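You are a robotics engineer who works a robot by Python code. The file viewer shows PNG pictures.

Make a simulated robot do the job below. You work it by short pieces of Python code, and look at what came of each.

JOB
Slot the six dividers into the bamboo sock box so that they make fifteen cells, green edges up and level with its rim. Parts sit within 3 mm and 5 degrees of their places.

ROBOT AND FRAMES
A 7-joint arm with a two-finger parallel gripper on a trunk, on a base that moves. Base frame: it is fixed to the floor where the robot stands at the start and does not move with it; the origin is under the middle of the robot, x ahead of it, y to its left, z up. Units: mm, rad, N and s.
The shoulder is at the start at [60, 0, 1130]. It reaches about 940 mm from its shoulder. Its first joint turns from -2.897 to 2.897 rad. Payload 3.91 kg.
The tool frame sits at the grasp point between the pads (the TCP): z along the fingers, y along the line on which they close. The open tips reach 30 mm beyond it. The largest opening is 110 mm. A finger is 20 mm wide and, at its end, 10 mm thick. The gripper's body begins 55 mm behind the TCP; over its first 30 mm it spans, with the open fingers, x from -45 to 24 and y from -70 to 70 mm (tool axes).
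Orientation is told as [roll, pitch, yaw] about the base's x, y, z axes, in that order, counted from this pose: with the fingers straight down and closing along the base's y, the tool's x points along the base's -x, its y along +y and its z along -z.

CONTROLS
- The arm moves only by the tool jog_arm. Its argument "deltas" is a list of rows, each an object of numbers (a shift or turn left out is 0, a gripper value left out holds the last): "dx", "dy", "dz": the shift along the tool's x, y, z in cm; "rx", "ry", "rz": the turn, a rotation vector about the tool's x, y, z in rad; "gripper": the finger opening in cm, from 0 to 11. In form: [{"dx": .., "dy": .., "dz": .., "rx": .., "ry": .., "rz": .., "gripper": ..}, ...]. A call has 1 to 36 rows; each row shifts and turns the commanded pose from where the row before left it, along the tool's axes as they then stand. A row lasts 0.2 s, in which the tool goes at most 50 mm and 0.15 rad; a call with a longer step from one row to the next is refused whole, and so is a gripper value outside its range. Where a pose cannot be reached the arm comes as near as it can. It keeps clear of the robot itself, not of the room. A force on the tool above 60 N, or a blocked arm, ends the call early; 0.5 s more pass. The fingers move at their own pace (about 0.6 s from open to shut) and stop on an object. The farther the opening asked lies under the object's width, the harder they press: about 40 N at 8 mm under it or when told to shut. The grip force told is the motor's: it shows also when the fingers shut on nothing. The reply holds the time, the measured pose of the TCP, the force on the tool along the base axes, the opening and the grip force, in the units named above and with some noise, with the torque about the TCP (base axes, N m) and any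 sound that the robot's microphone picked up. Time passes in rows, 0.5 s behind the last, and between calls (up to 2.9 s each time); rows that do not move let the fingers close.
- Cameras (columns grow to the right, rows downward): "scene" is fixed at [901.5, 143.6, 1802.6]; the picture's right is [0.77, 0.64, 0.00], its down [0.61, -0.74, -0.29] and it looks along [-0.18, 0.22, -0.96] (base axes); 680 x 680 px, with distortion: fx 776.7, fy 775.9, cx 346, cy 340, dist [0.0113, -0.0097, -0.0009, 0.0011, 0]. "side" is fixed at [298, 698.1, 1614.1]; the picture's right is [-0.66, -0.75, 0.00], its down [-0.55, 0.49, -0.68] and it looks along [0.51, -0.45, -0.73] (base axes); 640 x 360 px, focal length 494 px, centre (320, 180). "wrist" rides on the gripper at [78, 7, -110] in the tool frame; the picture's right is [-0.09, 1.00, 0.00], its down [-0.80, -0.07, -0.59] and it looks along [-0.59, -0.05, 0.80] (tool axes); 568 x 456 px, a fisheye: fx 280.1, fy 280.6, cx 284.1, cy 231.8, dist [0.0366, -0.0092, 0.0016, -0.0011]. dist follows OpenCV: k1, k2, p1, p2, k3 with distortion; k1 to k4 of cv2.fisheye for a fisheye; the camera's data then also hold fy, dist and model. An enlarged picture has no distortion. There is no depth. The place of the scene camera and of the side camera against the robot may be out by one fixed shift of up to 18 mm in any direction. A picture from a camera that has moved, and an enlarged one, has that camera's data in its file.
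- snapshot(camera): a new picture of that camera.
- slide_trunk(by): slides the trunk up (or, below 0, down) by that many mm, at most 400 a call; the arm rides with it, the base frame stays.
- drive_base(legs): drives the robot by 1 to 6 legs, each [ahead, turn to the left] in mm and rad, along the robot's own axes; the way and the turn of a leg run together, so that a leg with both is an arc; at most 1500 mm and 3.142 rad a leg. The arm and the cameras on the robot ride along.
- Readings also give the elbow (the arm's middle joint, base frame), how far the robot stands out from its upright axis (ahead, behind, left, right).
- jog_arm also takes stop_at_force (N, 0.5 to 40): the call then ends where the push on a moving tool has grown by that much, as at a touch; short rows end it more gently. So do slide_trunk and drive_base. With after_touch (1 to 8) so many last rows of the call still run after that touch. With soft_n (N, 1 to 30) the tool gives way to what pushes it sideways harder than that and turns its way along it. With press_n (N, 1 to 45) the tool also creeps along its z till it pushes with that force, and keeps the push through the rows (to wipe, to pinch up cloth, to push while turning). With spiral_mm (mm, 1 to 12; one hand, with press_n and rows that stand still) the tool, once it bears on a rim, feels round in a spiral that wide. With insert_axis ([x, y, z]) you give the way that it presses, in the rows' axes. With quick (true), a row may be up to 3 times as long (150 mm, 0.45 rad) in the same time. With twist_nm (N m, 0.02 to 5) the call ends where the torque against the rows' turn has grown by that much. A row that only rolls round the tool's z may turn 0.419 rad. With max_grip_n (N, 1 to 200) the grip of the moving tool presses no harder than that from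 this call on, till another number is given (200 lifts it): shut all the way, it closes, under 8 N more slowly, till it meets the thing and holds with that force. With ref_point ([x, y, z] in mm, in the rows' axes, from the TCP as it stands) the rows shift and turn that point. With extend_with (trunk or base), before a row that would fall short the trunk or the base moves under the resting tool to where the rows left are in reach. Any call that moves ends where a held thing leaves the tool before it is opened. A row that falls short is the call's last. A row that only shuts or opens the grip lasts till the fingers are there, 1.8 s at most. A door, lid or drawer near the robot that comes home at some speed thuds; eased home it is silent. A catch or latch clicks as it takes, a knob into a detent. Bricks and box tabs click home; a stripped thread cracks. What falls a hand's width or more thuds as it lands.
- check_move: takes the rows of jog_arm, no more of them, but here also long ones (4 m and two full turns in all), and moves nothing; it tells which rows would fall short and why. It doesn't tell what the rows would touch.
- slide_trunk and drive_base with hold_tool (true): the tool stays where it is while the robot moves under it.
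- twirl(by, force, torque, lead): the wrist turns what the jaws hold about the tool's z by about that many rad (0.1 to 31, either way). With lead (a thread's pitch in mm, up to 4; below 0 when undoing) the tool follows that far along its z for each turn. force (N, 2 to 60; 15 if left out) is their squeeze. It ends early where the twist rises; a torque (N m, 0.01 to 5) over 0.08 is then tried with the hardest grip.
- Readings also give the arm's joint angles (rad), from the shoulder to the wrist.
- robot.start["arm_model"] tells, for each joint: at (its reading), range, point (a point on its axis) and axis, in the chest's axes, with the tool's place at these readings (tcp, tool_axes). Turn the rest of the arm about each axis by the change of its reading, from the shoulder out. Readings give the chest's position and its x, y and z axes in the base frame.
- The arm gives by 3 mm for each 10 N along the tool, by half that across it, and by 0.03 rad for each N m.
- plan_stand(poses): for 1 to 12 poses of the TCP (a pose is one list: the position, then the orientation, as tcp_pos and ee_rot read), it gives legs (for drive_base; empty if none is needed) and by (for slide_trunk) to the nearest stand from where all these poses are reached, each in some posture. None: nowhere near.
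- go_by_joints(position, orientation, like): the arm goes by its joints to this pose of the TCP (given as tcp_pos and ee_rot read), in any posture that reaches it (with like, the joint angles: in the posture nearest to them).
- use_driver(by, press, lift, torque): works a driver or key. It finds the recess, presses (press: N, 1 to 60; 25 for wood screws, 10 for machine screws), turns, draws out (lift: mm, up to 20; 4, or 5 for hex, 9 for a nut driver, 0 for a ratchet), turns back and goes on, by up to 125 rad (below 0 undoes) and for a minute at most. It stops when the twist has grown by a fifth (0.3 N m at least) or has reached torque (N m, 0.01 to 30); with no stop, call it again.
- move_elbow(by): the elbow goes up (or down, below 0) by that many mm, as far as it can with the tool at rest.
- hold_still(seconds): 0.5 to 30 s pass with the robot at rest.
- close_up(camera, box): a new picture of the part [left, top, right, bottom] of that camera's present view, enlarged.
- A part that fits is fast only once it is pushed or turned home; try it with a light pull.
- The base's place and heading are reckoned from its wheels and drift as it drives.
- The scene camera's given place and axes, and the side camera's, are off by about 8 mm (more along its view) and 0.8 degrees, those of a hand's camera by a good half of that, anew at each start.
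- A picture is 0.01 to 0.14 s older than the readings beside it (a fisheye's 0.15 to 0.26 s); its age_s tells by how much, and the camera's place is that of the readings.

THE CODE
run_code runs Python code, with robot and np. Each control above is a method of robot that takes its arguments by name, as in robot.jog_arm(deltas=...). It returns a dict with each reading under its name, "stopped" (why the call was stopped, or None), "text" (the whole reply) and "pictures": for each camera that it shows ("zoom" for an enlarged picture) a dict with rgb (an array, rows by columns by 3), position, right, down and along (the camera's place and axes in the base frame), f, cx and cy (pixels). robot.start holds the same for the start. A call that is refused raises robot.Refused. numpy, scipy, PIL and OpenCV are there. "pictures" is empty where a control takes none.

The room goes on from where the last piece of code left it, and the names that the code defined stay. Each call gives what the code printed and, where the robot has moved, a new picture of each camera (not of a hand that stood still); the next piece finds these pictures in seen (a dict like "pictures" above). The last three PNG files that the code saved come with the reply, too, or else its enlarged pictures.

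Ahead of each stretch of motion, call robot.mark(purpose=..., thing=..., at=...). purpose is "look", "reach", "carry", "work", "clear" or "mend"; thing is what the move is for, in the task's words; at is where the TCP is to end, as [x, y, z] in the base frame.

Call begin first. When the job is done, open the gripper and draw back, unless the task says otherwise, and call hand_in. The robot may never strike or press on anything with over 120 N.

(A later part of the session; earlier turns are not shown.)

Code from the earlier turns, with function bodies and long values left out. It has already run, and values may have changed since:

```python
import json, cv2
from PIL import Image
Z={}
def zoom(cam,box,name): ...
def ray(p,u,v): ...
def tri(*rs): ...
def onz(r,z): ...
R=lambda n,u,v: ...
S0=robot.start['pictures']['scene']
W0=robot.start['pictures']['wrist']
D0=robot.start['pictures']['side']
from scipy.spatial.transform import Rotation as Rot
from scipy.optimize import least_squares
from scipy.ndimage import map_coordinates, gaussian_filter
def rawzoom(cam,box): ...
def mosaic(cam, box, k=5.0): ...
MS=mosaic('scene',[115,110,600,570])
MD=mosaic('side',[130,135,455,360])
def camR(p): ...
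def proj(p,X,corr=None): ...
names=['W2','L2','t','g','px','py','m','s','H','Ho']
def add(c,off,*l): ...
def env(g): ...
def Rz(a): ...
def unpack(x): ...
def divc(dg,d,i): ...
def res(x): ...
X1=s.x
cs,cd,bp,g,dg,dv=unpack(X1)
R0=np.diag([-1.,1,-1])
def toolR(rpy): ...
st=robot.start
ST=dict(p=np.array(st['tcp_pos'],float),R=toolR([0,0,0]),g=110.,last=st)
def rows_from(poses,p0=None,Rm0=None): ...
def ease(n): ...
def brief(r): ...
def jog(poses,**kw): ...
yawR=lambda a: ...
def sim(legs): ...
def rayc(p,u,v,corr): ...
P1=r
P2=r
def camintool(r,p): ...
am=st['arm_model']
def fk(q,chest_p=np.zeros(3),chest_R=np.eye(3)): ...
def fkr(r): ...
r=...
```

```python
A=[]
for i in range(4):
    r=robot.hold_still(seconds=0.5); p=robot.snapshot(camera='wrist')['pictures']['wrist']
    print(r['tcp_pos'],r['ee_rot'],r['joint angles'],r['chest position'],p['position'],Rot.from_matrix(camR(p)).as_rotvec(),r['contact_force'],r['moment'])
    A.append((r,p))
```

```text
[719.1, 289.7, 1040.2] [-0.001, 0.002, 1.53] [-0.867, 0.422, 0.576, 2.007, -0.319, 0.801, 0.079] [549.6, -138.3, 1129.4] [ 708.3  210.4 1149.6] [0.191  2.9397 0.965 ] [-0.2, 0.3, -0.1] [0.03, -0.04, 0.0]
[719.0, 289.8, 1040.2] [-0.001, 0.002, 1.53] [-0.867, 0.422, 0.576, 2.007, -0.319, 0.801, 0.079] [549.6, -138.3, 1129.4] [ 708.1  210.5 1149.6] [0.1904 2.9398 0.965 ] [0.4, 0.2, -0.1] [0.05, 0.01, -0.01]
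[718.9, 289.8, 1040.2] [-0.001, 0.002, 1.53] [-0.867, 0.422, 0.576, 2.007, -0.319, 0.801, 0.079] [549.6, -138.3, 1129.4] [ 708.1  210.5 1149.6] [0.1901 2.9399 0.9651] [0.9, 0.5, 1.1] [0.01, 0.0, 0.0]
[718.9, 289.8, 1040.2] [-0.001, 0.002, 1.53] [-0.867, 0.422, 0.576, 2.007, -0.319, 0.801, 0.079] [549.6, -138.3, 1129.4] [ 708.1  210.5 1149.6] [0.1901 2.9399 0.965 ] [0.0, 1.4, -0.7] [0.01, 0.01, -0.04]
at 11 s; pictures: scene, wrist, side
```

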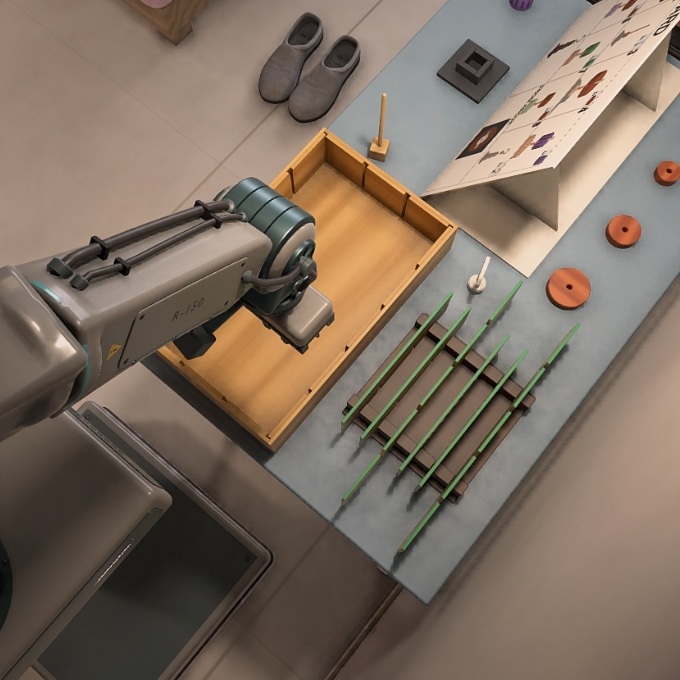

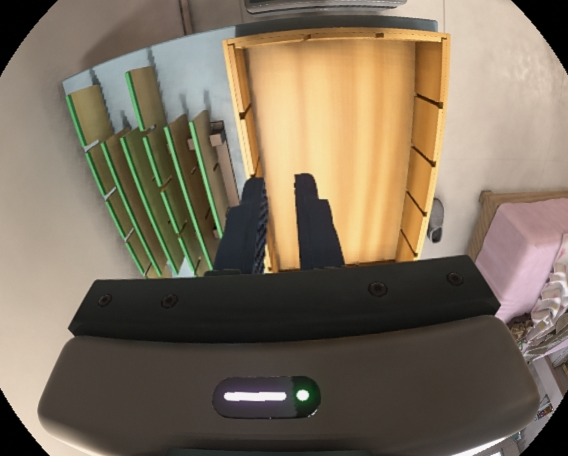

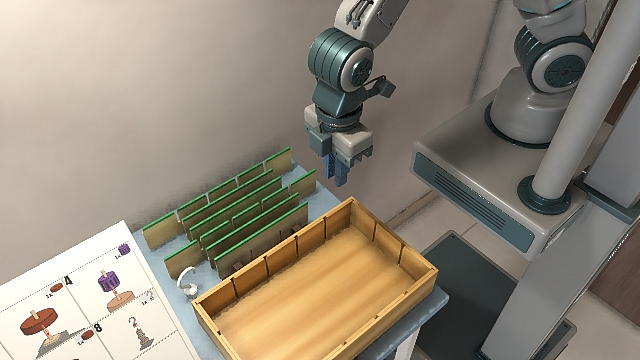

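```python
CT=np.array([77.6,7.0,-110.0]); RCT=Rot.from_rotvec([-0.4808,-0.5272,1.5982]).as_matrix()
def toolpose(p):
    Rt=camR(p)@RCT.T; return np.array(p['position'])-Rt@CT,Rt
def wproj_tool(p,Xt,he):
    q=dict(p); q.update(position=CT,right=RCT[:,0],down=RCT[:,1],along=RCT[:,2]); return proj(q,Xt,he)
def dpose(tp,n): return tp[0]+n[:3],Rot.from_rotvec(n[3:]).as_matrix()@tp[1]
VIEWS=[toolpose(Z['w1_a'])]
WO=[] # (picture, view, expr in box frame, uv)
def addw(n,v,*l):
    for e,uv in l: WO.append((n,v,compile(e,'e','eval'),np.array(uv,float)))
addw('w1_a',0,('W2,-L2,0',(83,189)),('Wb,-Lb,0',(104,210)),('px+m,-Lb,0',(364,175)),('px-m,-Lb,0',(394,170)),('px+m,-Li,0',(366,196)),('px-m,-Li,0',(395,191)),('Wb,-1.5*py-m,0',(158,488)),('Wi,-1.5*py-m,0',(174,486)),('Wb,-1.5*py+m,0',(163,515)),('Wi,-1.5*py+m,0',(178,513)))
addw('w1_b',0,('-W2,-L2,0',(406,140)),('-px+m,-Lb,0',(131,199)),('-px-m,-Lb,0',(159,195)),('-px+m,-Li,0',(131,217)),('-px-m,-Li,0',(157,213)),('-Wi,-1.5*py-m,0',(306,414)),('-Wb,-1.5*py-m,0',(319,413)),('-Wi,-1.5*py+m,0',(299,437)),('-Wb,-1.5*py+m,0',(312,436)),('-Wi,-1.5*py-s,-H',(225,396)),('-Wi,-1.5*py+s,-H',(223,408)))
addw('w1_box',0,('-Wb,-.5*py-m,0',(406,373)),('-Wb,-.5*py+m,0',(403,383)),('-Wb,.5*py-m,0',(384,455)),('-Wb,.5*py+m,0',(382,463)),('-Wb,1.5*py-m,0',(367,519)),('-Wb,1.5*py+m,0',(365,526)))
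WD=[('w1_rack',0,i,k,uv) for i,l in enumerate([[(472,308),(465,309)],[(417,315),(410,316)],[(293,157),(284,159)],[(307,327),(299,329)],[(254,333),(246,334)],[(105,183),(96,184)]]) for k,uv in zip((2,3),l)]
# finger pad corners: picture, sx, sy, half opening, uv
FW=[('w1_f',1,-1,7.45,(203,96)),('w1_f',1,1,7.45,(358,81)),('w_fing',1,1,55.1,(121,152)),('w_fing',-1,1,55.1,(108,235)),('w_fing2',1,-1,55.1,(322,188)),('w_fing2',-1,-1,55.1,(352,275))]
FF=[('d1_fing',1,0,-1,-1,7.45,(229,293))]
def res2(x,verbose=False):
    cs,cd,bp,g,dg,dv=unpack(x); he=x[48:54]; hw,off,tz=x[54:57]; dr=x[57:60]; vn=x[60:].reshape(-1,6); e=env(g)
    r=[res(x[:48])[:-12]]
    for k,base in ((cs,S0),(cd,D0)):
        o=base['position']; r.append((k[:3]-np.r_[dr[:2],0]-np.cross([0,0,dr[2]],o-[550,-135,0]))/10); r.append((k[3:]-camR(base).T@[0,0,dr[2]])/0.01)
    r+= [dr/[15,15,0.03],he[:3]/3,he[3:]/0.006,[(hw-10)/0.7,off/1,(tz-30)/0.7],(vn/[.4,.4,.4,.001,.001,.001]).ravel()]
    V=[dpose(v,n) for v,n in zip(VIEWS,vn)]; out={}
    out['box']=np.array([wproj_tool(Z[n],V[v][1].T@(Rz(bp[3])@np.array(eval(c_,e),float)+bp[:3]-V[v][0]),he)[0]-uv for n,v,c_,uv in WO])
    out['div']=np.array([wproj_tool(Z[n],V[v][1].T@(divc(dg,dv[i],i)[k]-V[v][0]),he)[0]-uv for n,v,i,k,uv in WD])
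    out['fw']=np.array([wproj_tool(Z[n],[sx*hw,sy*(h+off),tz],he)[0]-uv for n,sx,sy,h,uv in FW])/1.5
    out['ff']=np.array([proj(Z[n],V[v][0]+V[v][1]@[sx*hw,sy*(h+off),tz],(cs,cd)[ci])[0]-uv for n,ci,v,sx,sy,h,uv in FF])/1.5
    if verbose:
        for k in out: print(k,out[k].round(1).tolist())
    return np.concatenate(r+[v.ravel() for v in out.values()])
x0=np.r_[X1,np.zeros(6),10,0,30,0,0,0,np.zeros(6)]
s=least_squares(res2,x0,loss='soft_l1',x_scale='jac');X2=s.x
def report(x,s):
    cs,cd,bp,g,dg,dv=unpack(x)
    print(cs,cd,bp,{n:round(float(v),2) for n,v in zip(names,g)},dg,dv,'he',x[48:54],x[54:57],x[57:60],x[60:].reshape(-1,6),sep='\n');r=res2(x,True);print(r.std())
    sd=np.sqrt(np.diag(np.linalg.inv(s.jac.T@s.jac)));print('sd box',sd[12:16],'he',sd[48:57])
report(X2,s)
```

```text
[ 18.8076 -11.4305  -9.4321  -0.0021   0.0125   0.0207]
[10.4467 -8.1839  5.8125  0.0061  0.0064 -0.0011]
[651.7829 384.6433 856.9837  -0.026 ]
{'W2': 115.73, 'L2': 187.57, 't': 4.89, 'g': 4.48, 'px': 35.96, 'py': 71.95, 'm': 4.17, 's': 2.68, 'H': 69.04, 'Ho': 76.2}
[  3.8181 220.1009 360.4721 855.0296]
[[816.8349 379.9705  -0.0255]
 [846.6703 379.4343  -0.0273]
 [876.4869 378.5301  -0.0275]
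 [906.5476 377.8183  -0.0271]
 [936.4638 377.0137  -0.0268]
 [966.6261 376.0417  -0.0265]]
he
[-4.9788  0.8883  3.6647  0.0001  0.0024  0.006 ]
[ 9.4745  0.7333 29.862 ]
[ 6.3599 -7.686  -0.0106]
[[-0.0042  0.0049  0.0029 -0.      0.     -0.    ]]
box [[-0.6, 1.4], [0.5, 0.8], [-0.9, -0.1], [0.3, 0.6], [-1.9, 0.2], [-0.1, 1.0], [0.3, -0.9], [-2.1, -0.5], [0.6, -0.8], [-1.0, -0.4], [-0.2, 0.5], [1.7, -0.4], [-0.3, -0.0], [-0.1, -0.6], [-0.4, -0.1], [0.8, -0.1], [-0.1, -0.5], [1.7, 1.0], [0.6, 0.6], [1.1, -0.2], [0.7, 0.8], [-0.6, -1.0], [-0.4, -0.2], [-0.3, -0.2], [-0.5, 0.1], [-0.2, 0.2], [0.1, -0.2]]
div [[0.4, -0.3], [0.2, -0.5], [0.1, -0.3], [0.0, -0.5], [-0.2, 0.2], [0.6, -0.7], [0.1, 0.5], [1.2, -0.7], [-0.9, 0.8], [0.3, 0.6], [-1.4, -0.0], [-0.2, 0.1]]
fw [[0.1, -0.4], [-0.0, 0.5], [-0.6, -0.3], [0.7, 0.3], [-0.1, -0.1], [0.5, -0.5]]
ff [[-1.6, -0.6]]
0.9491294376603163
sd box [0.7005 0.9503 1.6575 0.003 ] he [0.4673 0.35   0.912  0.0025 0.0023 0.0023 0.1495 0.1307 0.7137]
at 11 s; pictures: none, as the robot has not moved
```

```python
XC=X2.copy()
def model():
    global cs,cd,bp,g,dg,dv,he,E
    cs,cd,bp,g,dg,dv=unpack(XC); he=XC[48:54]; E=env(g)
model()
def eul(Rm): return Rot.from_matrix(Rm@R0.T).as_euler('xyz')
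def cur(r=None):
    p=r['pictures'].get('wrist') if r is not None and r.get('pictures') else None
    if p is None: p=robot.snapshot(camera='wrist')['pictures']['wrist']
    ST['p'],ST['R']=toolpose(p); return ST['p'],ST['R']
def go(poses,**kw):
    r=robot.jog_arm(deltas=rows_from(poses),**kw); brief(r)
    if r['stopped']: print(r['text'])
    else:
        tl=[l for l in r['text'].split('\n') if l.split(':')[0] not in r]
        if tl: print(tl)
    p,Rm=cur(r); print('  pose',p.round(2),eul(Rm),'err',(p-poses[-1][0]).round(2),Rot.from_matrix(Rm@poses[-1][1].T).as_rotvec()); return r
def bez(ctrl,R1,n,g0=None,g1=None,rot=(0,1),Rm0=None):
    from math import comb
    ctrl=np.array(ctrl,float);k=len(ctrl)-1;Rm0=ST['R'] if Rm0 is None else Rm0
    tt=np.linspace(0,1,400);B=np.array([comb(k,i)*tt**i*(1-tt)**(k-i) for i in range(k+1)]).T@ctrl
    L=np.r_[0,np.cumsum(np.linalg.norm(np.diff(B,axis=0),axis=1))];L=L/max(L[-1],1e-9) if L[-1]>1e-6 else tt
    w=Rot.from_matrix(R1@Rm0.T).as_rotvec();out=[]
    for s in ease(n):
        q=np.array([np.interp(s,L,B[:,j]) for j in range(3)]);u=np.clip((s-rot[0])/(rot[1]-rot[0]),0,1)
        out.append((q,Rot.from_rotvec(w*u).as_matrix()@Rm0,None if g1 is None else (g1 if g0 is None else g0+(g1-g0)*s)))
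    return out
cur()
i=2; tgt=np.array([dv[i][0],dv[i][1],dg[3]+45]); Rg=yawR(np.pi/2+dv[i][2])
path=bez([ST['p'],tgt+[0,0,90],tgt],Rg,12,g1=12)
print(robot.check_move(deltas=rows_from(path))['text'])
robot.mark(purpose='reach',thing='first long divider',at=[float(tgt[0]),float(tgt[1]),850])
r=go(path); print(r['joint angles'],r['chest position'])
zoom('wrist',[190,0,380,270],'w2')
zoom('side',[190,140,297,200],'d2')
```

```text
every row is in reach
{'stopped': None, 't': 13.9, 'tcp_pos': [876.7, 380.6, 901.2], 'ee_rot': [-0.005, -0.001, 1.537], 'contact_force': [-0.8, -0.7, -0.4], 'moment': [-0.02, 0.04, 0.0], 'opening': 11.7, 'grip_force': 0.1}
  pose [877.97 380.33 901.14] [-0.0055  0.      1.5403] err [1.49 1.8  1.11] [-0.0002 -0.0055 -0.0031]
[-0.848, 0.937, 0.415, 1.508, -0.48, 0.796, -0.106] [549.6, -138.2, 1129.4]
w2 {'position': array([ 868. ,  303. , 1011.1]), 'right': array([-0.9927,  0.1199, -0.0063]), 'down': array([0.0927, 0.7985, 0.5948]), 'along': array([ 0.0763,  0.5899, -0.8038]), 'f': 455.7, 'cx': 281.7, 'cy': 503.1, 'age_s': 0.206, 'rgb': (568, 568, 3)}
d2 {'position': array([ 298. ,  698.2, 1614.1]), 'right': array([-0.6611, -0.7503,  0.    ]), 'down': array([-0.551 ,  0.4855, -0.6787]), 'along': array([ 0.5093, -0.4487, -0.7344]), 'f': 2958.0, 'cx': 777.6, 'cy': 239.8, 'age_s': 0.062, 'rgb': (360, 640, 3)}
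at 14 s; pictures: scene, wrist, side, w2.png, d2.png
```

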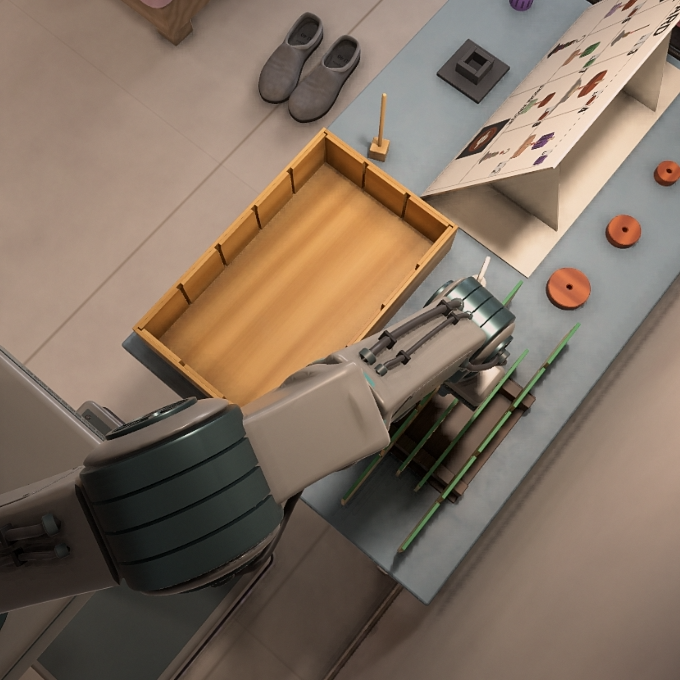

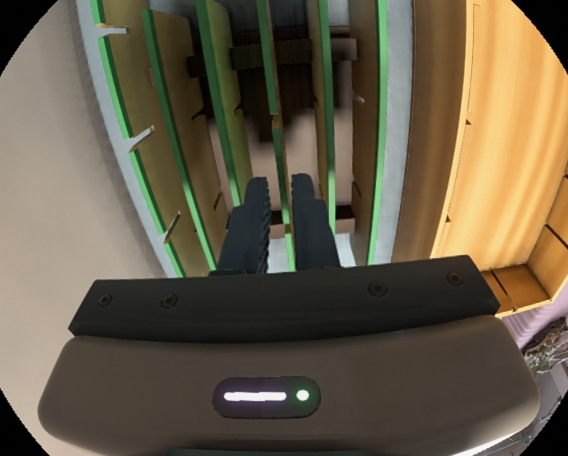

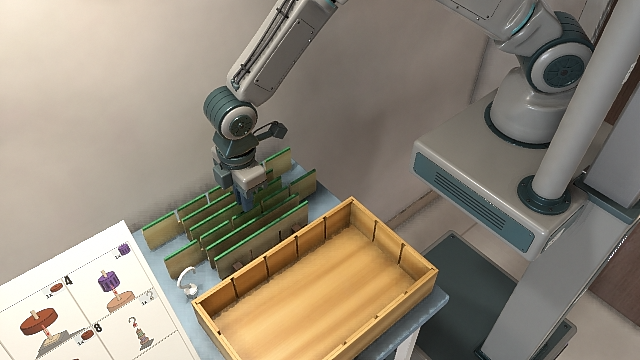

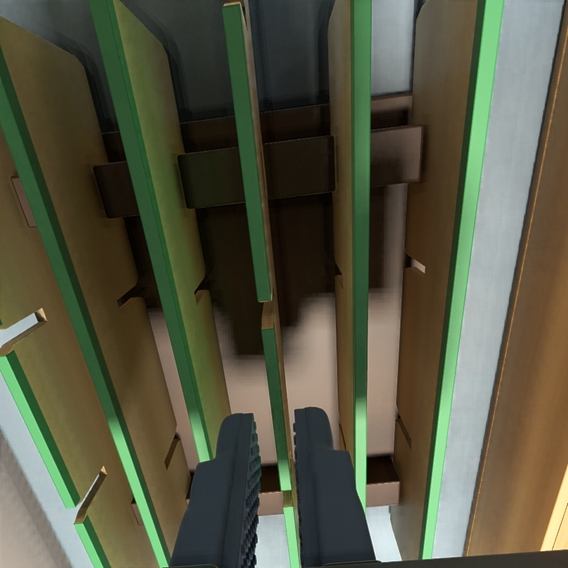

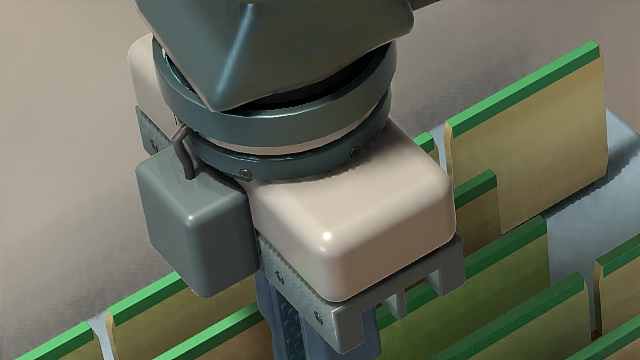

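```python
def wproj(p,X,tp=None):
    tp=toolpose(p) if tp is None else tp
    return wproj_tool(p,(np.atleast_2d(X)-tp[0])@tp[1],he)
def projector(p,tp=None):
    if abs(p['position'][2]-1802.6)<3: return lambda X: proj(p,X,cs)
    if abs(p['position'][2]-1614.1)<3: return lambda X: proj(p,X,cd)
    return lambda X: wproj(p,X,tp)
def B2W(P): return np.atleast_2d(np.array(P,float))@Rz(bp[3]).T+bp[:3]
def boxsegs():
    e=E;S=[]
    c4=[(1,1),(1,-1),(-1,-1),(-1,1),(1,1)]
    for a_,b_ in zip(c4,c4[1:]): S.append(B2W([(a_[0]*e['W2'],a_[1]*e['L2'],0),(b_[0]*e['W2'],b_[1]*e['L2'],0)]))
    for sg in(1,-1):
        for k in(-1,1):
            for mm in(-1,1): S.append(B2W([(k*e['px']+mm*e['m'],sg*e['Li'],0),(k*e['px']+mm*e['m'],sg*e['Lb'],0)]))
        for k in(-1.5,-.5,.5,1.5):
            for mm in(-1,1): S.append(B2W([(sg*e['Wi'],k*e['py']+mm*e['m'],0),(sg*e['Wb'],k*e['py']+mm*e['m'],0)]))
    return S
def topsegs(long,T=3.9):
    if long:
        iv=[(-180.25,-112.2),(-103.8,-40.2),(-31.8,31.8),(40.2,103.8),(112.2,180.25)]
    else: iv=[(-110.05,110.05)]
    S=[]
    for a_,b_ in iv:
        P=np.array([[-T/2,a_,0],[T/2,a_,0],[T/2,b_,0],[-T/2,b_,0]])
        S+=[P[[k,(k+1)%4]] for k in range(4)]
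    return S
def racksegs(ids): return [s@Rz(dv[i][2]).T+[dv[i][0],dv[i][1],dg[3]] for i in ids for s in topsegs(i in(2,5))]
def fingsegs(tp,op):
    hw,off,tz=XC[54:57];S=[]
    for sy in(-1,1):
        y=sy*(op/2+off);P=np.array([[hw,y,-20],[hw,y,tz],[-hw,y,tz],[-hw,y,-20]])@tp[1].T+tp[0];S+=[P[0:2],P[1:3],P[2:4]]
    return S
def overlay(p,segs,name=None,k=2,tp=None,col=(255,0,0),im=None):
    pr=projector(p,tp)
    if im is None: im=cv2.resize(p['rgb'],None,fx=k,fy=k,interpolation=cv2.INTER_CUBIC)
    for s_ in segs:
        uv=(pr(np.linspace(s_[0],s_[1],12))+0.5)*k-0.5
        if np.abs(uv).max()>2e4: continue
        cv2.polylines(im,[np.round(uv*16).astype(np.int32)],False,col,1,cv2.LINE_AA,4)
    if name: Image.fromarray(im).save(name)
    return im
def zoomat(cam,X,k=6):
    base=S0 if cam=='scene' else D0;H,W=base['rgb'].shape[:2]
    u,v=proj(base,X,cs if cam=='scene' else cd)[0];w,h=W/k,H/k
    l=np.clip(u-w/2,0,W-w);t=np.clip(v-h/2,0,H-h)
    return rawzoom(cam,[l,t,l+w,t+h])
tp=toolpose(Z['w2'])
overlay(Z['w2'],racksegs(range(6))+boxsegs()+fingsegs(tp,11.7),'a.png')
Z['d2b']=zoomat('side',tp[0]+[0,0,-25])
overlay(Z['d2b'],racksegs(range(6))+fingsegs(tp,11.7),'b.png')
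```

```text
at 14 s; pictures: a.png, b.png
```

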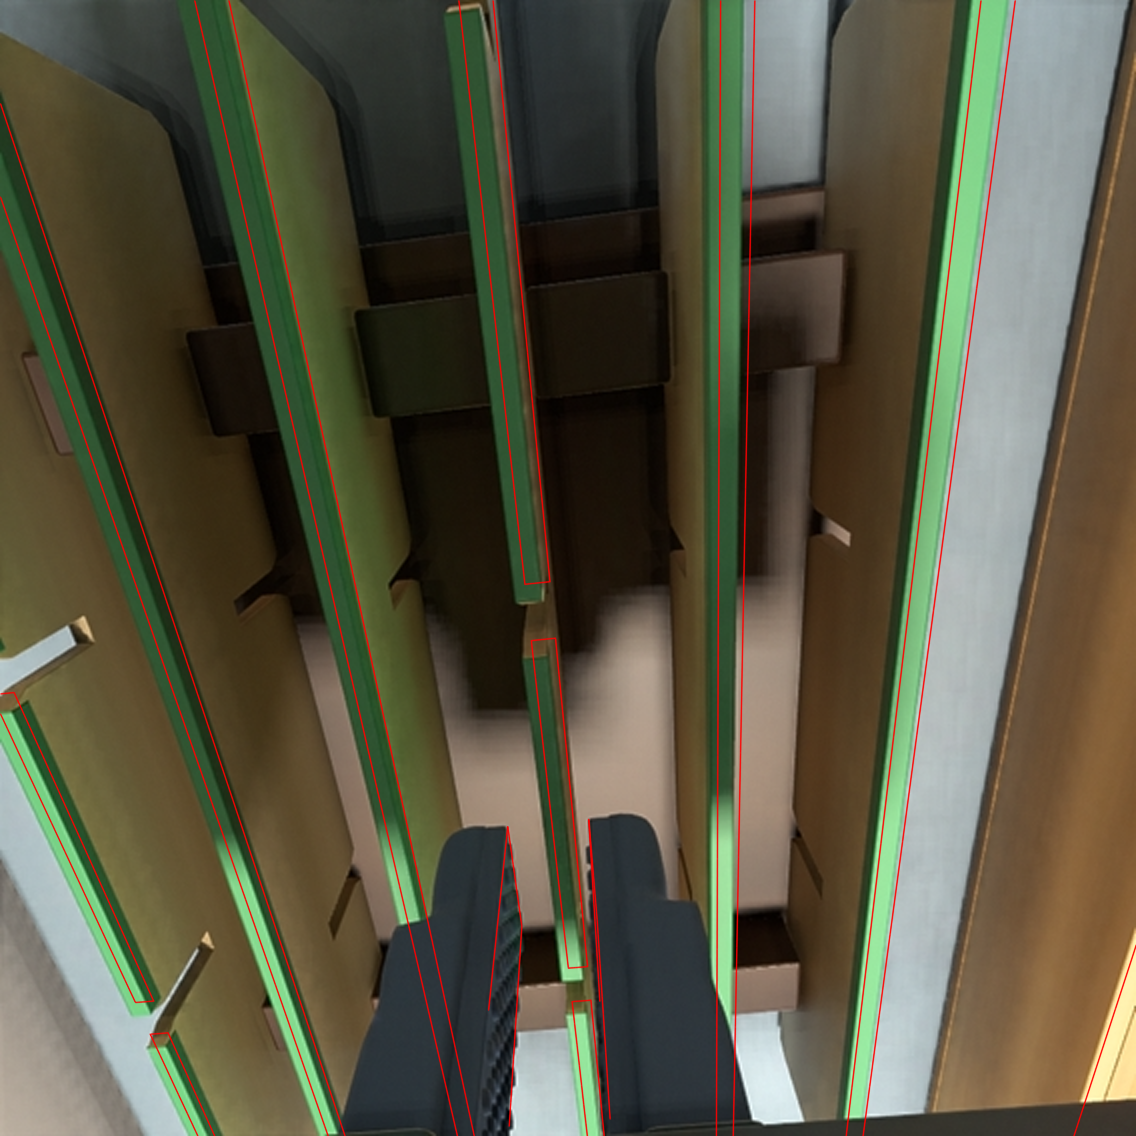

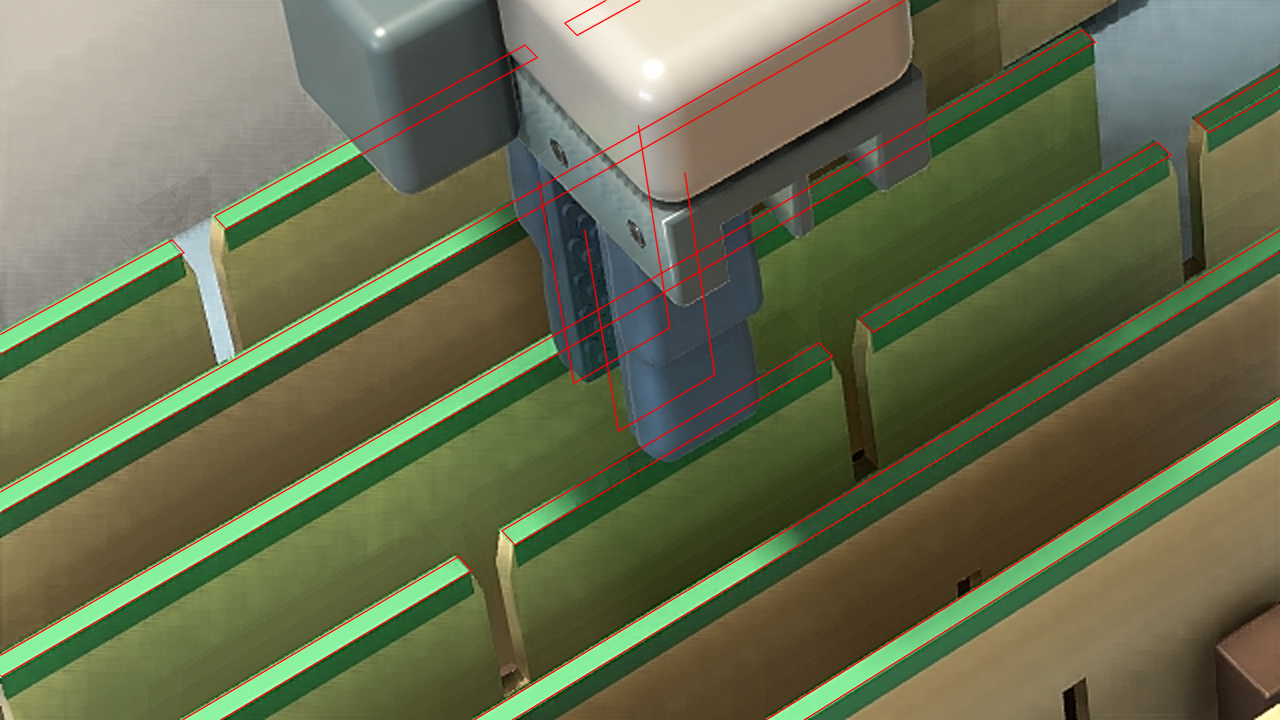

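```python
TH=3.9;HB=6.0
def gmap(p):
    if '_g' not in p:
        a=gaussian_filter(p['rgb'].astype(float),(0.6,0.6,0)); p['_g']=(a[...,1]-np.maximum(a[...,0],a[...,2]))/(a[...,1]+12)
    return p['_g']
def ivs(long): return [(-180.25,-112.2),(-103.8,-40.2),(-31.8,31.8),(40.2,103.8),(112.2,180.25)] if long else [(-110.05,110.05)]
def contour(long,camloc,step=3.0):
    # local points, tangents, inward hints, weights, kind
    sg=np.sign(camloc[0]); side=abs(camloc[0])>TH/2; out=[]; ch=1.5 if long else 0
    for a_,b_ in ivs(long):
        for y in np.arange(a_+2,b_-1.9,step):
            out.append(((-sg*TH/2,y,0),(0,1,0),(0,y,0),1,0))
            out.append(((sg*TH/2,y,-HB if side else 0),(0,1,0),(0,y,0),1,1))
        for y,d in((a_,1),(b_,-1)):
            for x in(-.8,0,.8): out.append(((x,y,0),(1,0,0),(x,y+d*2,0),1.5,2))
            if side and abs(camloc[0])>100:
                for z in(2,3,4): out.append(((sg*TH/2,y-d*ch*z/HB,-z),(0,-d*ch/HB,-1),(sg*TH/2,y+2*d,-z),1.5,3))
    return [np.array([o[k] for o in out],float) for k in range(5)]
def measure_edges(p,pr,P,Tn,In,w,thr=0.13):
    G=gmap(p);H,W=G.shape
    uv=pr(P);t=pr(P+0.3*Tn)-uv;t/=np.linalg.norm(t,axis=1)[:,None]+1e-12;n=np.c_[-t[:,1],t[:,0]]
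    n*=-np.sign(((pr(In)-uv)*n).sum(1)+1e-12)[:,None]
    ds=np.arange(-w-3,w+3.01,0.5);S=uv[:,None,:]+ds[None,:,None]*n[:,None,:]
    ok=(S[...,0].min(1)>1)&(S[...,0].max(1)<W-2)&(S[...,1].min(1)>1)&(S[...,1].max(1)<H-2)
    idx=[];tg=[]
    V=map_coordinates(G,[S[...,1].clip(0,H-1),S[...,0].clip(0,W-1)],order=1)
    for j in np.where(ok)[0]:
        v=V[j];c_=np.where((v[:-1]>=thr)&(v[1:]<thr))[0];c_=c_[(c_>=5)&(c_<len(v)-6)]
        if len(c_)==0: continue
        k=c_[np.argmin(abs(ds[c_]))];hi=v[k-5:k-2].mean();lo=v[k+4:k+7].mean()
        if hi-lo<0.12 or hi<0.17: continue
        lv=(hi+max(lo,-0.05))/2;seg=v[k-4:k+6];cc=np.where((seg[:-1]>=lv)&(seg[1:]<lv))[0]
        if len(cc)==0: continue
        m=cc[-1];d=ds[k-4+m]+0.5*(seg[m]-lv)/(seg[m]-seg[m+1]);idx.append(j);tg.append(uv[j]+d*n[j])
    idx=np.array(idx,int);return idx,np.array(tg).reshape(-1,2),n[idx]
def campos(p,tp=None):
    if abs(p['position'][2]-1802.6)<3: return p['position']+cs[:3]
    if abs(p['position'][2]-1614.1)<3: return p['position']+cd[:3]
    tp=toolpose(p) if tp is None else tp; return tp[0]+tp[1]@(CT+he[:3])
def fit_div(pics,long,c0,Rm0,ws=(12,6,3,3),tp=None,roll_sd=0.003,verbose=True):
    # divider frame: origin top middle, x across, y along, z up
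    x=np.zeros(6);pose=lambda x:(c0+Rm0@x[:3],Rm0@Rot.from_rotvec(x[3:]).as_matrix())
    for w in ws:
        c_,Rm=pose(x);M=[]
        for p in pics:
            P,Tn,In,wt,kd=contour(long,Rm.T@(campos(p,tp)-c_));pr=projector(p,tp)
            idx,tg,n=measure_edges(p,lambda X:pr(X@Rm.T+c_),P,Tn,In,w)
            if len(idx): M.append((pr,P[idx],tg,n,wt[idx],kd[idx]))
        def f(x):
            c_,Rm=pose(x);return np.concatenate([((pr(P@Rm.T+c_)-tg)*n).sum(1)*wt for pr,P,tg,n,wt,kd in M]+[x[:3]/10,x[3:]/[.05,roll_sd,.05]])
        s=least_squares(f,x,loss='cauchy',f_scale=max(w/4,.8),x_scale=[1,1,1,.01,.01,.01]);x=s.x
    c_,Rm=pose(x)
    if verbose:
        for pr,P,tg,n,wt,kd in M:
            r_=((pr(P@Rm.T+c_)-tg)*n).sum(1);print('   ',[(int((kd==k).sum()),round(float(np.median(r_[kd==k])),2),round(float(r_[kd==k].std()),2)) for k in range(4) if (kd==k).any()])
    return c_,Rm
RK={}
for i in range(6):
    c_,Rm=fit_div([MS,MD],i in(2,5),np.array([dv[i][0],dv[i][1],dg[3]]),Rz(dv[i][2]),ws=(4,3,3),verbose=i in(0,2));RK[i]=(c_,Rm)
    print(i,c_,Rot.from_matrix(Rm).as_euler('xyz'))
```

```text
[(73, -0.07, 0.45), (73, -0.03, 0.15), (3, 2.08, 0.01), (4, -0.36, 1.19)]
    [(73, -1.1, 0.3), (73, -0.46, 0.06), (6, -0.42, 0.68), (6, 0.32, 0.1)]
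0 [816.4576 380.6495 856.0146] [-0.0027  0.0004 -0.026 ]
1 [846.4045 379.7199 856.1932] [-0.0035 -0.0281 -0.0261]
    [(104, -0.12, 0.38), (103, -0.07, 0.09), (30, -0.28, 0.57)]
    [(104, -1.87, 0.67), (104, -0.36, 0.14), (30, -0.81, 1.23), (29, 1.75, 1.36)]
2 [876.2757 378.4328 855.8461] [-0.0027 -0.0417 -0.0261]
3 [906.2409 378.2973 856.3415] [-0.0098 -0.0621 -0.0257]
4 [936.8784 377.5749 856.375 ] [-0.0033  0.1317 -0.0268]
5 [966.7393 375.959  856.2583] [-0.003   0.1048 -0.0269]
at 14 s; pictures: none, as the robot has not moved
```

```python
def smooth(p):
    if '_s' not in p: p['_s']=gaussian_filter(p['rgb'].astype(np.float32),(0.7,0.7,0))
    return p['_s']
def prof(p,S):
    A=smooth(p);H,W=A.shape[:2]
    return np.stack([map_coordinates(A[...,c_],[S[...,1].clip(0,H-1),S[...,0].clip(0,W-1)],order=1) for c_ in range(3)],-1)
def grad_edges(p,uv,n,w,mn=4):
    H,W=p['rgb'].shape[:2];ds=np.arange(-w-1,w+1.01,0.5);S=uv[:,None,:]+ds[None,:,None]*n[:,None,:]
    ok=(S[...,0].min(1)>1)&(S[...,0].max(1)<W-2)&(S[...,1].min(1)>1)&(S[...,1].max(1)<H-2)
    t=np.c_[n[:,1],-n[:,0]][:,None,:]
    V=(prof(p,S)+prof(p,S+t)+prof(p,S-t))/3;Gd=np.linalg.norm(V[:,2:]-V[:,:-2],axis=2);dd=ds[1:-1]
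    k=Gd.argmax(1);ok&=(k>0)&(k<len(dd)-1)&(Gd.max(1)>mn);k=k.clip(1,len(dd)-2);j=np.arange(len(k))
    a_,b_,c_=Gd[j,k-1],Gd[j,k],Gd[j,k+1];d=dd[k]+0.25*(a_-c_)/(a_-2*b_+c_-1e-9)
    return ok,uv+d[:,None]*n
_me=measure_edges
def measure_edges(p,pr,P,Tn,In,w,thr=0.13):
    idx,tg,n=_me(p,pr,P,Tn,In,w,thr)
    if len(idx)==0: return idx,tg,n
    ok,t2=grad_edges(p,tg,n,2.0); return idx[ok],t2[ok],n[ok]
def boxedges(e):
    W2,L2,Wi,Li,px,py,m,s_,H=[e[k] for k in('W2','L2','Wi','Li','px','py','m','s','H')];S=[]
    for sg in(1,-1):
        S.append(((sg*W2,-L2+4,0),(sg*W2,L2-4,0),40,'o',None));S.append(((-W2+4,sg*L2,0),(W2-4,sg*L2,0),30,'o',None))
        ys=[-Li+3,-1.5*py,-.5*py,.5*py,1.5*py,Li-3]
        for a_,b_ in zip(ys,ys[1:]): S.append(((sg*Wi,a_+m+2,0),(sg*Wi,b_-m-2,0),8,'i',None))
        xs=[-Wi+3,-px,px,Wi-3]
        for a_,b_ in zip(xs,xs[1:]): S.append(((a_+m+2,sg*Li,0),(b_-m-2,sg*Li,0),8,'i',None))
        for mm in(-1,1):
            for k in(-1.5,-.5,.5,1.5): S.append(((sg*Wi,k*py+mm*s_,-10),(sg*Wi,k*py+mm*s_,-H+8),8,'v',(-sg,0,0)))
            for k in(-1,1): S.append(((k*px+mm*s_,sg*Li,-10),(k*px+mm*s_,sg*Li,-H+8),8,'v',(0,-sg,0)))
    P=[];T=[];N=[]
    for a_,b_,n,k,nn in S:
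        a_=np.array(a_,float);b_=np.array(b_,float);P.append(np.linspace(a_,b_,n));T.append(np.tile((b_-a_)/np.linalg.norm(b_-a_),(n,1)));N.append(np.tile(nn if nn else (0,0,1),(n,1)))
    return np.vstack(P),np.vstack(T),np.vstack(N).astype(float)
def measure_box(p,pr,cl,w,e=None,toW=None):
    e=E if e is None else e;toW=B2W if toW is None else toW
    P,T,N=boxedges(e);v=cl-P;v/=np.linalg.norm(v,axis=1)[:,None];vis=(v*N).sum(1)>0.12
    uv=pr(toW(P));t=pr(toW(P+0.3*T))-uv;t/=np.linalg.norm(t,axis=1)[:,None];n=np.c_[-t[:,1],t[:,0]]
    ok,tg=grad_edges(p,uv,n,w);ok&=vis;return np.where(ok)[0],tg[ok],n[ok]
def contour2(long,camloc,T,hb,Lh,step=3.0):
    P,Tn,In,wt,kd=contour(long,camloc,step);return P,Tn,In,wt,kd
def scaleP(P,kd,long,T,hb,dl):
    Q=P.copy();Q[:,0]*=np.where(kd==2,1,T/TH);Q[:,2]*=np.where(kd==1,hb/HB,1)
    Lh=180.25 if long else 110.05;Q[:,1]+=np.where((kd>=2)&(abs(P[:,1])>Lh-.1),np.sign(P[:,1])*dl,0);return Q
XE=np.r_[XC,TH,HB,0,0]
for it in range(3):
    XC=XE[:-4].copy();model();MB=[];MDv=[]
    for ci,p in enumerate((MS,MD)):
        pr=projector(p);MB.append(measure_box(p,pr,Rz(bp[3]).T@(campos(p)-bp[:3]),2.5))
        for i in range(6):
            c_=np.array([dv[i][0],dv[i][1],dg[3]]);Rm=Rz(dv[i][2]);lg=i in(2,5)
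            P,Tn,In,wt,kd=contour(lg,Rm.T@(campos(p)-c_),6.0);Q=scaleP(P,kd,lg,*XE[-4:-2],XE[-2+lg])
            idx,tg,n=measure_edges(p,lambda X:pr(X@Rm.T+c_),Q,Tn,In,3.5);idx_ok=kd[idx]<3
            MDv.append((ci,i,P[idx][idx_ok],kd[idx][idx_ok],tg[idx_ok],n[idx_ok]))
    def res3(x,parts=False):
        cs,cd,bp,g,dg,dv=unpack(x);P=boxedges(env(g))[0]@Rz(bp[3]).T+bp[:3];r=[]
        for ci,(idx,tg,n) in enumerate(MB): r.append(((proj((MS,MD)[ci],P[idx],(cs,cd)[ci])-tg)*n).sum(1)/0.7)
        for ci,i,P,kd,tg,n in MDv:
            lg=i in(2,5);Q=scaleP(P,kd,lg,x[-4],x[-3],x[-2+lg])@Rz(dv[i][2]).T+[dv[i][0],dv[i][1],dg[3]]
            r.append(((proj((MS,MD)[ci],Q,(cs,cd)[ci])-tg)*n).sum(1)/0.7)
        if parts: return r
        return np.concatenate(r+[res2(x[:-4])*0.7,[(g[5]-72)/0.05]])
    s=least_squares(res3,XE,loss='cauchy',x_scale='jac');XE=s.x
XC=XE[:-4].copy();model()
print(cs,cd,bp,{n:round(float(v),2) for n,v in zip(names,g)},dg,dv,'he',XC[48:57],XE[-4:],sep='\n')
print([(len(r),round(float(np.median(r)),2),round(float(1.48*np.median(abs(r))),2)) for r in res3(XE,True)])
```

```text
[ 16.8932 -11.1433  -7.984   -0.0045   0.0144   0.0211]
[11.8075 -8.0263  6.5026  0.0048  0.0076  0.001 ]
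[652.3193 384.7287 856.0332  -0.0274]
{'W2': 115.97, 'L2': 187.92, 't': 5.02, 'g': 4.71, 'px': 36.0, 'py': 72.03, 'm': 4.18, 's': 2.46, 'H': 68.87, 'Ho': 75.65}
[  3.8385 220.1824 360.9299 855.2996]
[[817.1046 380.1059  -0.0271]
 [847.1437 379.3302  -0.027 ]
 [877.1769 378.5342  -0.0273]
 [907.3497 377.6635  -0.0271]
 [937.4105 376.8511  -0.0275]
 [967.4994 376.0533  -0.0275]]
he
[-5.0925  1.3481  3.7186  0.0004 -0.0005  0.0049  9.4701  0.7341 29.8793]
[3.6835 6.5687 0.0474 0.0774]
[(363, -0.02, 0.4), (318, 0.05, 0.39), (77, 1.59, 2.35), (79, 0.92, 1.39), (132, 0.11, 0.8), (78, 0.12, 0.51), (80, -0.84, 1.24), (130, -0.03, 0.45), (80, -0.14, 0.22), (80, -0.07, 0.33), (132, -0.15, 0.37), (80, -0.07, 0.17), (80, -0.04, 0.2), (134, -0.03, 0.29)]
at 14 s; pictures: none, as the robot has not moved
```

```python
TH=3.75;HB=6.5
def ivs(long): return [(-180.35,-112.2),(-103.8,-40.2),(-31.8,31.8),(40.2,103.8),(112.2,180.35)] if long else [(-110.1,110.1)]
def div_meas(p,pr,long,c_,Rm,cl,w,fine):
    P,Tn,In,wt,kd=contour(long,cl);prl=lambda X:pr(X@Rm.T+c_)
    idx,tg,n=measure_edges(p,prl,P,Tn,In,w)
    if len(idx)==0: return None
    P,wt,kd,Tn=P[idx],wt[idx].copy(),kd[idx],Tn[idx]
    keep=np.ones(len(P),bool);keep[(kd==3)&long]=False
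    if fine:
        Pn=P[kd==0]*[-1,1,1]
        if len(Pn):
            bandpx=np.abs(((prl(Pn+[0,0,-HB])-prl(Pn))*n[kd==0]).sum(1)).mean()
            if abs(cl[0])>TH/2 and bandpx<7: keep[kd==1]=False
            if abs(cl[0])>TH/2:
                ok,t2=grad_edges(p,prl(Pn),n[kd==0],2.0,mn=14)
                n2=-n[kd==0][ok];m=ok.sum()
                P=np.vstack([P,Pn[ok]]);tg=np.vstack([tg,t2[ok]]);n=np.vstack([n,n2]);wt=np.r_[wt,np.full(m,.7)];kd=np.r_[kd,np.full(m,4)];keep=np.r_[keep,np.ones(m,bool)]
    return P[keep],tg[keep],n[keep],wt[keep],kd[keep]
def stats(r_,kd): return [(int(k),int((kd==k).sum()),round(float(np.median(r_[kd==k])),2),round(float(r_[kd==k].std()),2)) for k in np.unique(kd)]
def fit_div(pics,long,c0,Rm0,ws=(14,7,3,3),tp=None,roll_sd=0.001,verbose=True):
    x=np.zeros(6);pose=lambda x:(c0+Rm0@x[:3],Rm0@Rot.from_rotvec(x[3:]).as_matrix())
    for w in ws:
        c_,Rm=pose(x);M=[]
        for p in pics:
            pr=projector(p,tp);m=div_meas(p,pr,long,c_,Rm,Rm.T@(campos(p,tp)-c_),w,w<=3)
            if m is not None and len(m[0]): M.append((pr,)+m)
        def f(x):
            c_,Rm=pose(x);return np.concatenate([((pr(P@Rm.T+c_)-tg)*n).sum(1)*wt for pr,P,tg,n,wt,kd in M])
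        def ff(x):
            r_=f(x);sc_=max(w/4,.8);return np.r_[np.sign(r_)*sc_*np.sqrt(np.log1p((r_/sc_)**2)),x[:3]/10,x[3:]/[.05,roll_sd/3,.05]]
        s=least_squares(ff,x,x_scale=[1,1,1,.01,.01,.01]);x=s.x
    c_,Rm=pose(x)
    if verbose:
        for pr,P,tg,n,wt,kd in M: print('   ',stats(((pr(P@Rm.T+c_)-tg)*n).sum(1),kd))
        print('    sd',np.sqrt(np.diag(np.linalg.inv(s.jac.T@s.jac)))*0.6)
    return c_,Rm
for i in range(6):
    RK[i]=fit_div([MS,MD],i in(2,5),np.array([dv[i][0],dv[i][1],dg[3]]),Rz(dv[i][2]),ws=(4,3,3),verbose=i in(0,2))
    print(i,RK[i][0],Rot.from_matrix(RK[i][1]).as_euler('xyz'))
def fit_tool(pics,divs,ws=(14,7,3,3),box=False,tp0=None,verbose=True):
    tp0=toolpose(pics[0]) if tp0 is None else tp0;x=np.zeros(6)
    for w in ws:
        tp=dpose(tp0,x);M=[]
        for p in pics:
            pr=projector(p,tp)
            for lg,c_,Rm in divs:
                m=div_meas(p,pr,lg,c_,Rm,Rm.T@(campos(p,tp)-c_),w,w<=3)
                if m is not None and len(m[0]): M.append((p,m[0]@Rm.T+c_)+m[1:])
            if box and w<=4:
                idx,tg,n=measure_box(p,pr,Rz(bp[3]).T@(campos(p,tp)-bp[:3]),w)
                if len(idx): M.append((p,B2W(boxedges(E)[0][idx]),tg,n,np.ones(len(idx)),np.full(len(idx),9)))
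        def f(x): 
            tp=dpose(tp0,x);return [((wproj(p,P,tp)-tg)*n).sum(1) for p,P,tg,n,wt,kd in M]
        def ff(x):
            r_=np.concatenate([a*m[4] for a,m in zip(f(x),M)]);sc_=max(w/4,.8);return np.r_[np.sign(r_)*sc_*np.sqrt(np.log1p((r_/sc_)**2)),x[:3]/3,x[3:]/.003]
        s=least_squares(ff,x,x_scale=[1,1,1,.01,.01,.01]);x=s.x
    if verbose: print('   ',stats(np.concatenate(f(x)),np.concatenate([m[5] for m in M])));print('    true-reading',x)
    return dpose(tp0,x)
rack=lambda ids:[(i in(2,5),)+RK[i] for i in ids]
tp=fit_tool([Z['w2']],rack(range(6)));print(tp[0],eul(tp[1]))
overlay(Z['w2'],racksegs(range(6))+fingsegs(tp,11.7),'a.png',tp=tp)
overlay(Z['d2b'],fingsegs(tp,11.7),'b.png');
```

```text
[(0, 72, 0.06, 0.69), (2, 5, -0.14, 0.06), (3, 5, -0.69, 1.0), (4, 71, -0.1, 0.09)]
    [(0, 73, -0.24, 0.07), (1, 73, 0.05, 0.05), (2, 6, -1.06, 0.82), (3, 6, -0.52, 0.57), (4, 73, -0.88, 0.04)]
    sd [0.0142 0.0418 0.035  0.0005 0.0002 0.0002]
0 [817.4498 380.2299 854.7232] [ 0.0001 -0.     -0.0272]
1 [847.4422 379.384  854.8479] [ 0.0006 -0.     -0.0269]
    [(0, 104, -0.94, 0.82), (2, 28, 0.2, 0.31), (4, 103, -0.21, 0.19)]
    [(0, 103, -0.17, 0.15), (1, 104, 0.07, 0.06), (2, 27, -0.03, 0.72), (4, 103, -0.9, 0.05)]
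    sd [0.0144 0.0202 0.0292 0.0003 0.0002 0.0001]
2 [877.3744 378.5697 855.0323] [-0.0001 -0.     -0.0272]
3 [907.4158 377.7099 855.0547] [ 0.0003 -0.     -0.027 ]
4 [937.4808 376.9054 855.0376] [-0.0007 -0.     -0.0279]
5 [967.4629 376.0732 855.1555] [-0.0007 -0.     -0.0277]
    [(0, 273, -0.35, 0.33), (1, 86, -0.1, 0.11), (2, 18, -0.12, 0.59), (4, 215, -0.96, 0.45)]
    true-reading [-0.5788 -2.247  -1.496   0.0013 -0.0008 -0.0021]
[877.3935 378.083  899.6432] [-0.0062 -0.0014  1.5382]
at 14 s; pictures: a.png, b.png
```

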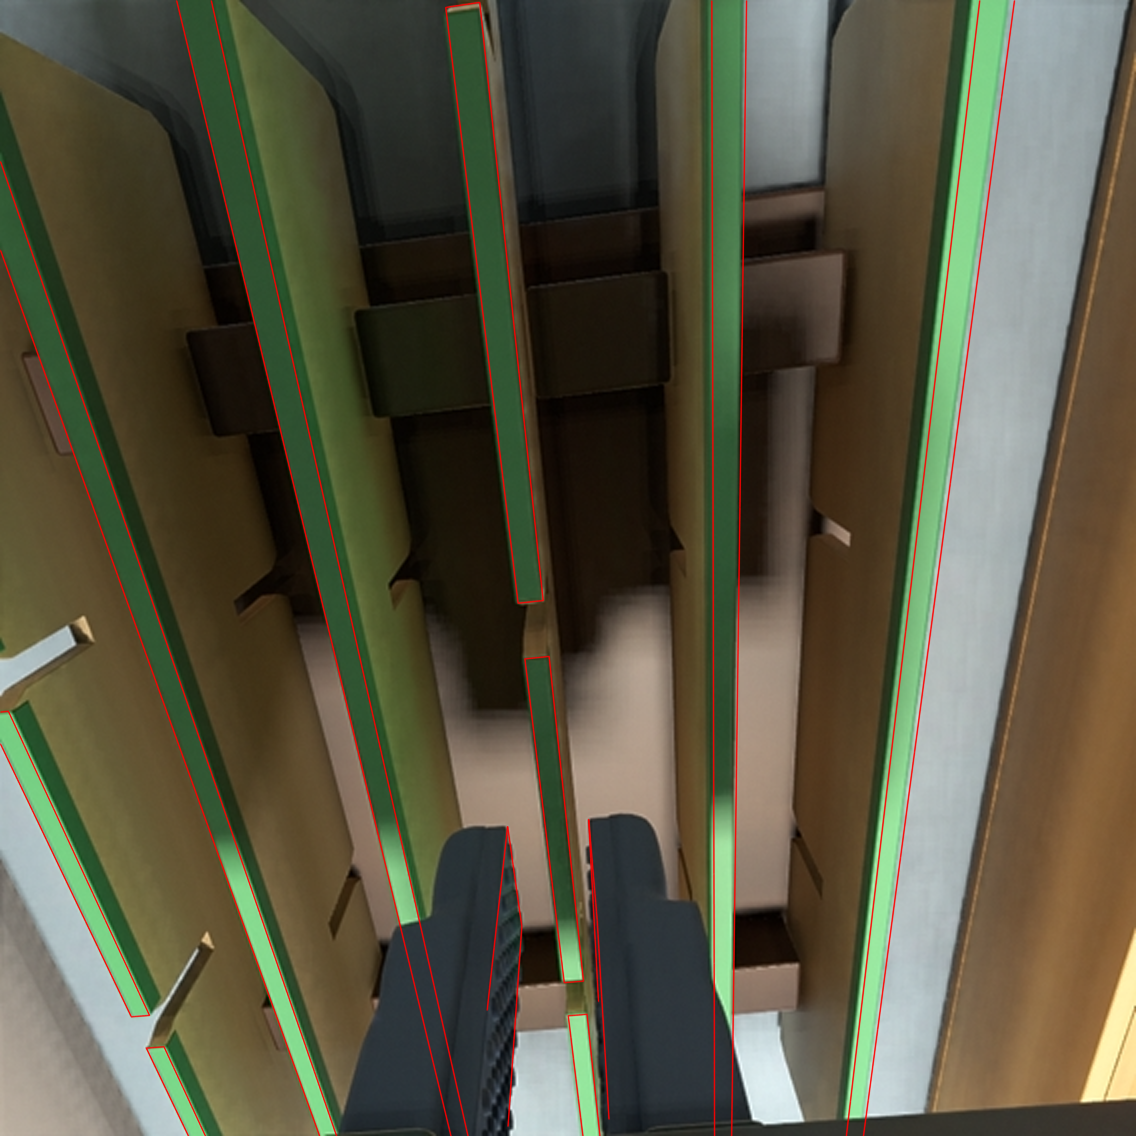

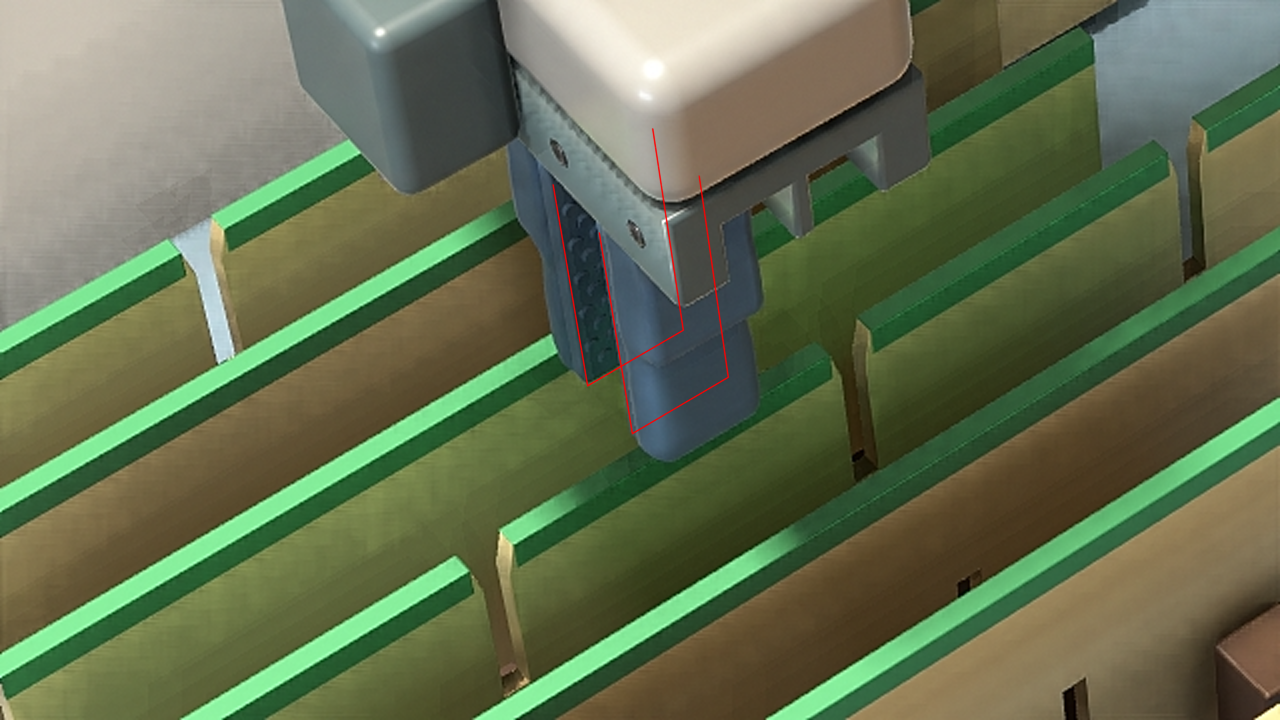

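```python
TH=4.0;HB=6.1
OFF=dict(p=tp[0]-toolpose(Z['w2'])[0],R=tp[1]@toolpose(Z['w2'])[1].T)
def cur(r=None):
    p=r['pictures'].get('wrist') if r is not None and r.get('pictures') else None
    if p is None: p=robot.snapshot(camera='wrist')['pictures']['wrist']
    a_,b_=toolpose(p);ST['p']=a_+OFF['p'];ST['R']=OFF['R']@b_; return ST['p'],ST['R']
def settrue(tp,p):
    a_,b_=toolpose(p);OFF['p']=tp[0]-a_;OFF['R']=tp[1]@b_.T;ST['p'],ST['R']=tp
    print('  true',tp[0].round(2),eul(tp[1]))
def wz(box=(190,0,380,270)): return rawzoom('wrist',box)
def guess(p):
    a_,b_=toolpose(p);return a_+OFF['p'],OFF['R']@b_
cur()
c_,Rm=RK[2];tgt=c_+[0,0,-5];Rg=yawR(np.pi/2-0.0272)
r=go(bez([ST['p'],tgt],Rg,5))
p=wz();Z['w3']=p;tp=fit_tool([p],rack(range(6)),tp0=guess(p));settrue(tp,p)
overlay(p,racksegs(range(6))+fingsegs(tp,11.7),'a.png',tp=tp,k=1.5);
```

```text
{'stopped': None, 't': 15.2, 'tcp_pos': [877.8, 380.2, 850.5], 'ee_rot': [0.003, 0.001, 1.548], 'contact_force': [0.5, -0.2, -0.5], 'moment': [0.0, -0.05, 0.01], 'opening': 11.7, 'grip_force': 0.1}
  pose [877.31 376.91 849.24] [0.0046 0.0003 1.5471] err [-0.07 -1.66 -0.79] [-0.0002  0.0046  0.0035]
    [(0, 122, -0.27, 0.29), (1, 76, -0.12, 0.17), (2, 6, 0.04, 0.09), (4, 97, -0.36, 0.7)]
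    true-reading [0.0864 1.0606 2.2711 0.0008 0.0003 0.0016]
  true [877.39 377.97 851.51] [ 0.0049 -0.0005  1.5486]
at 15 s; pictures: scene, wrist, side, a.png
```

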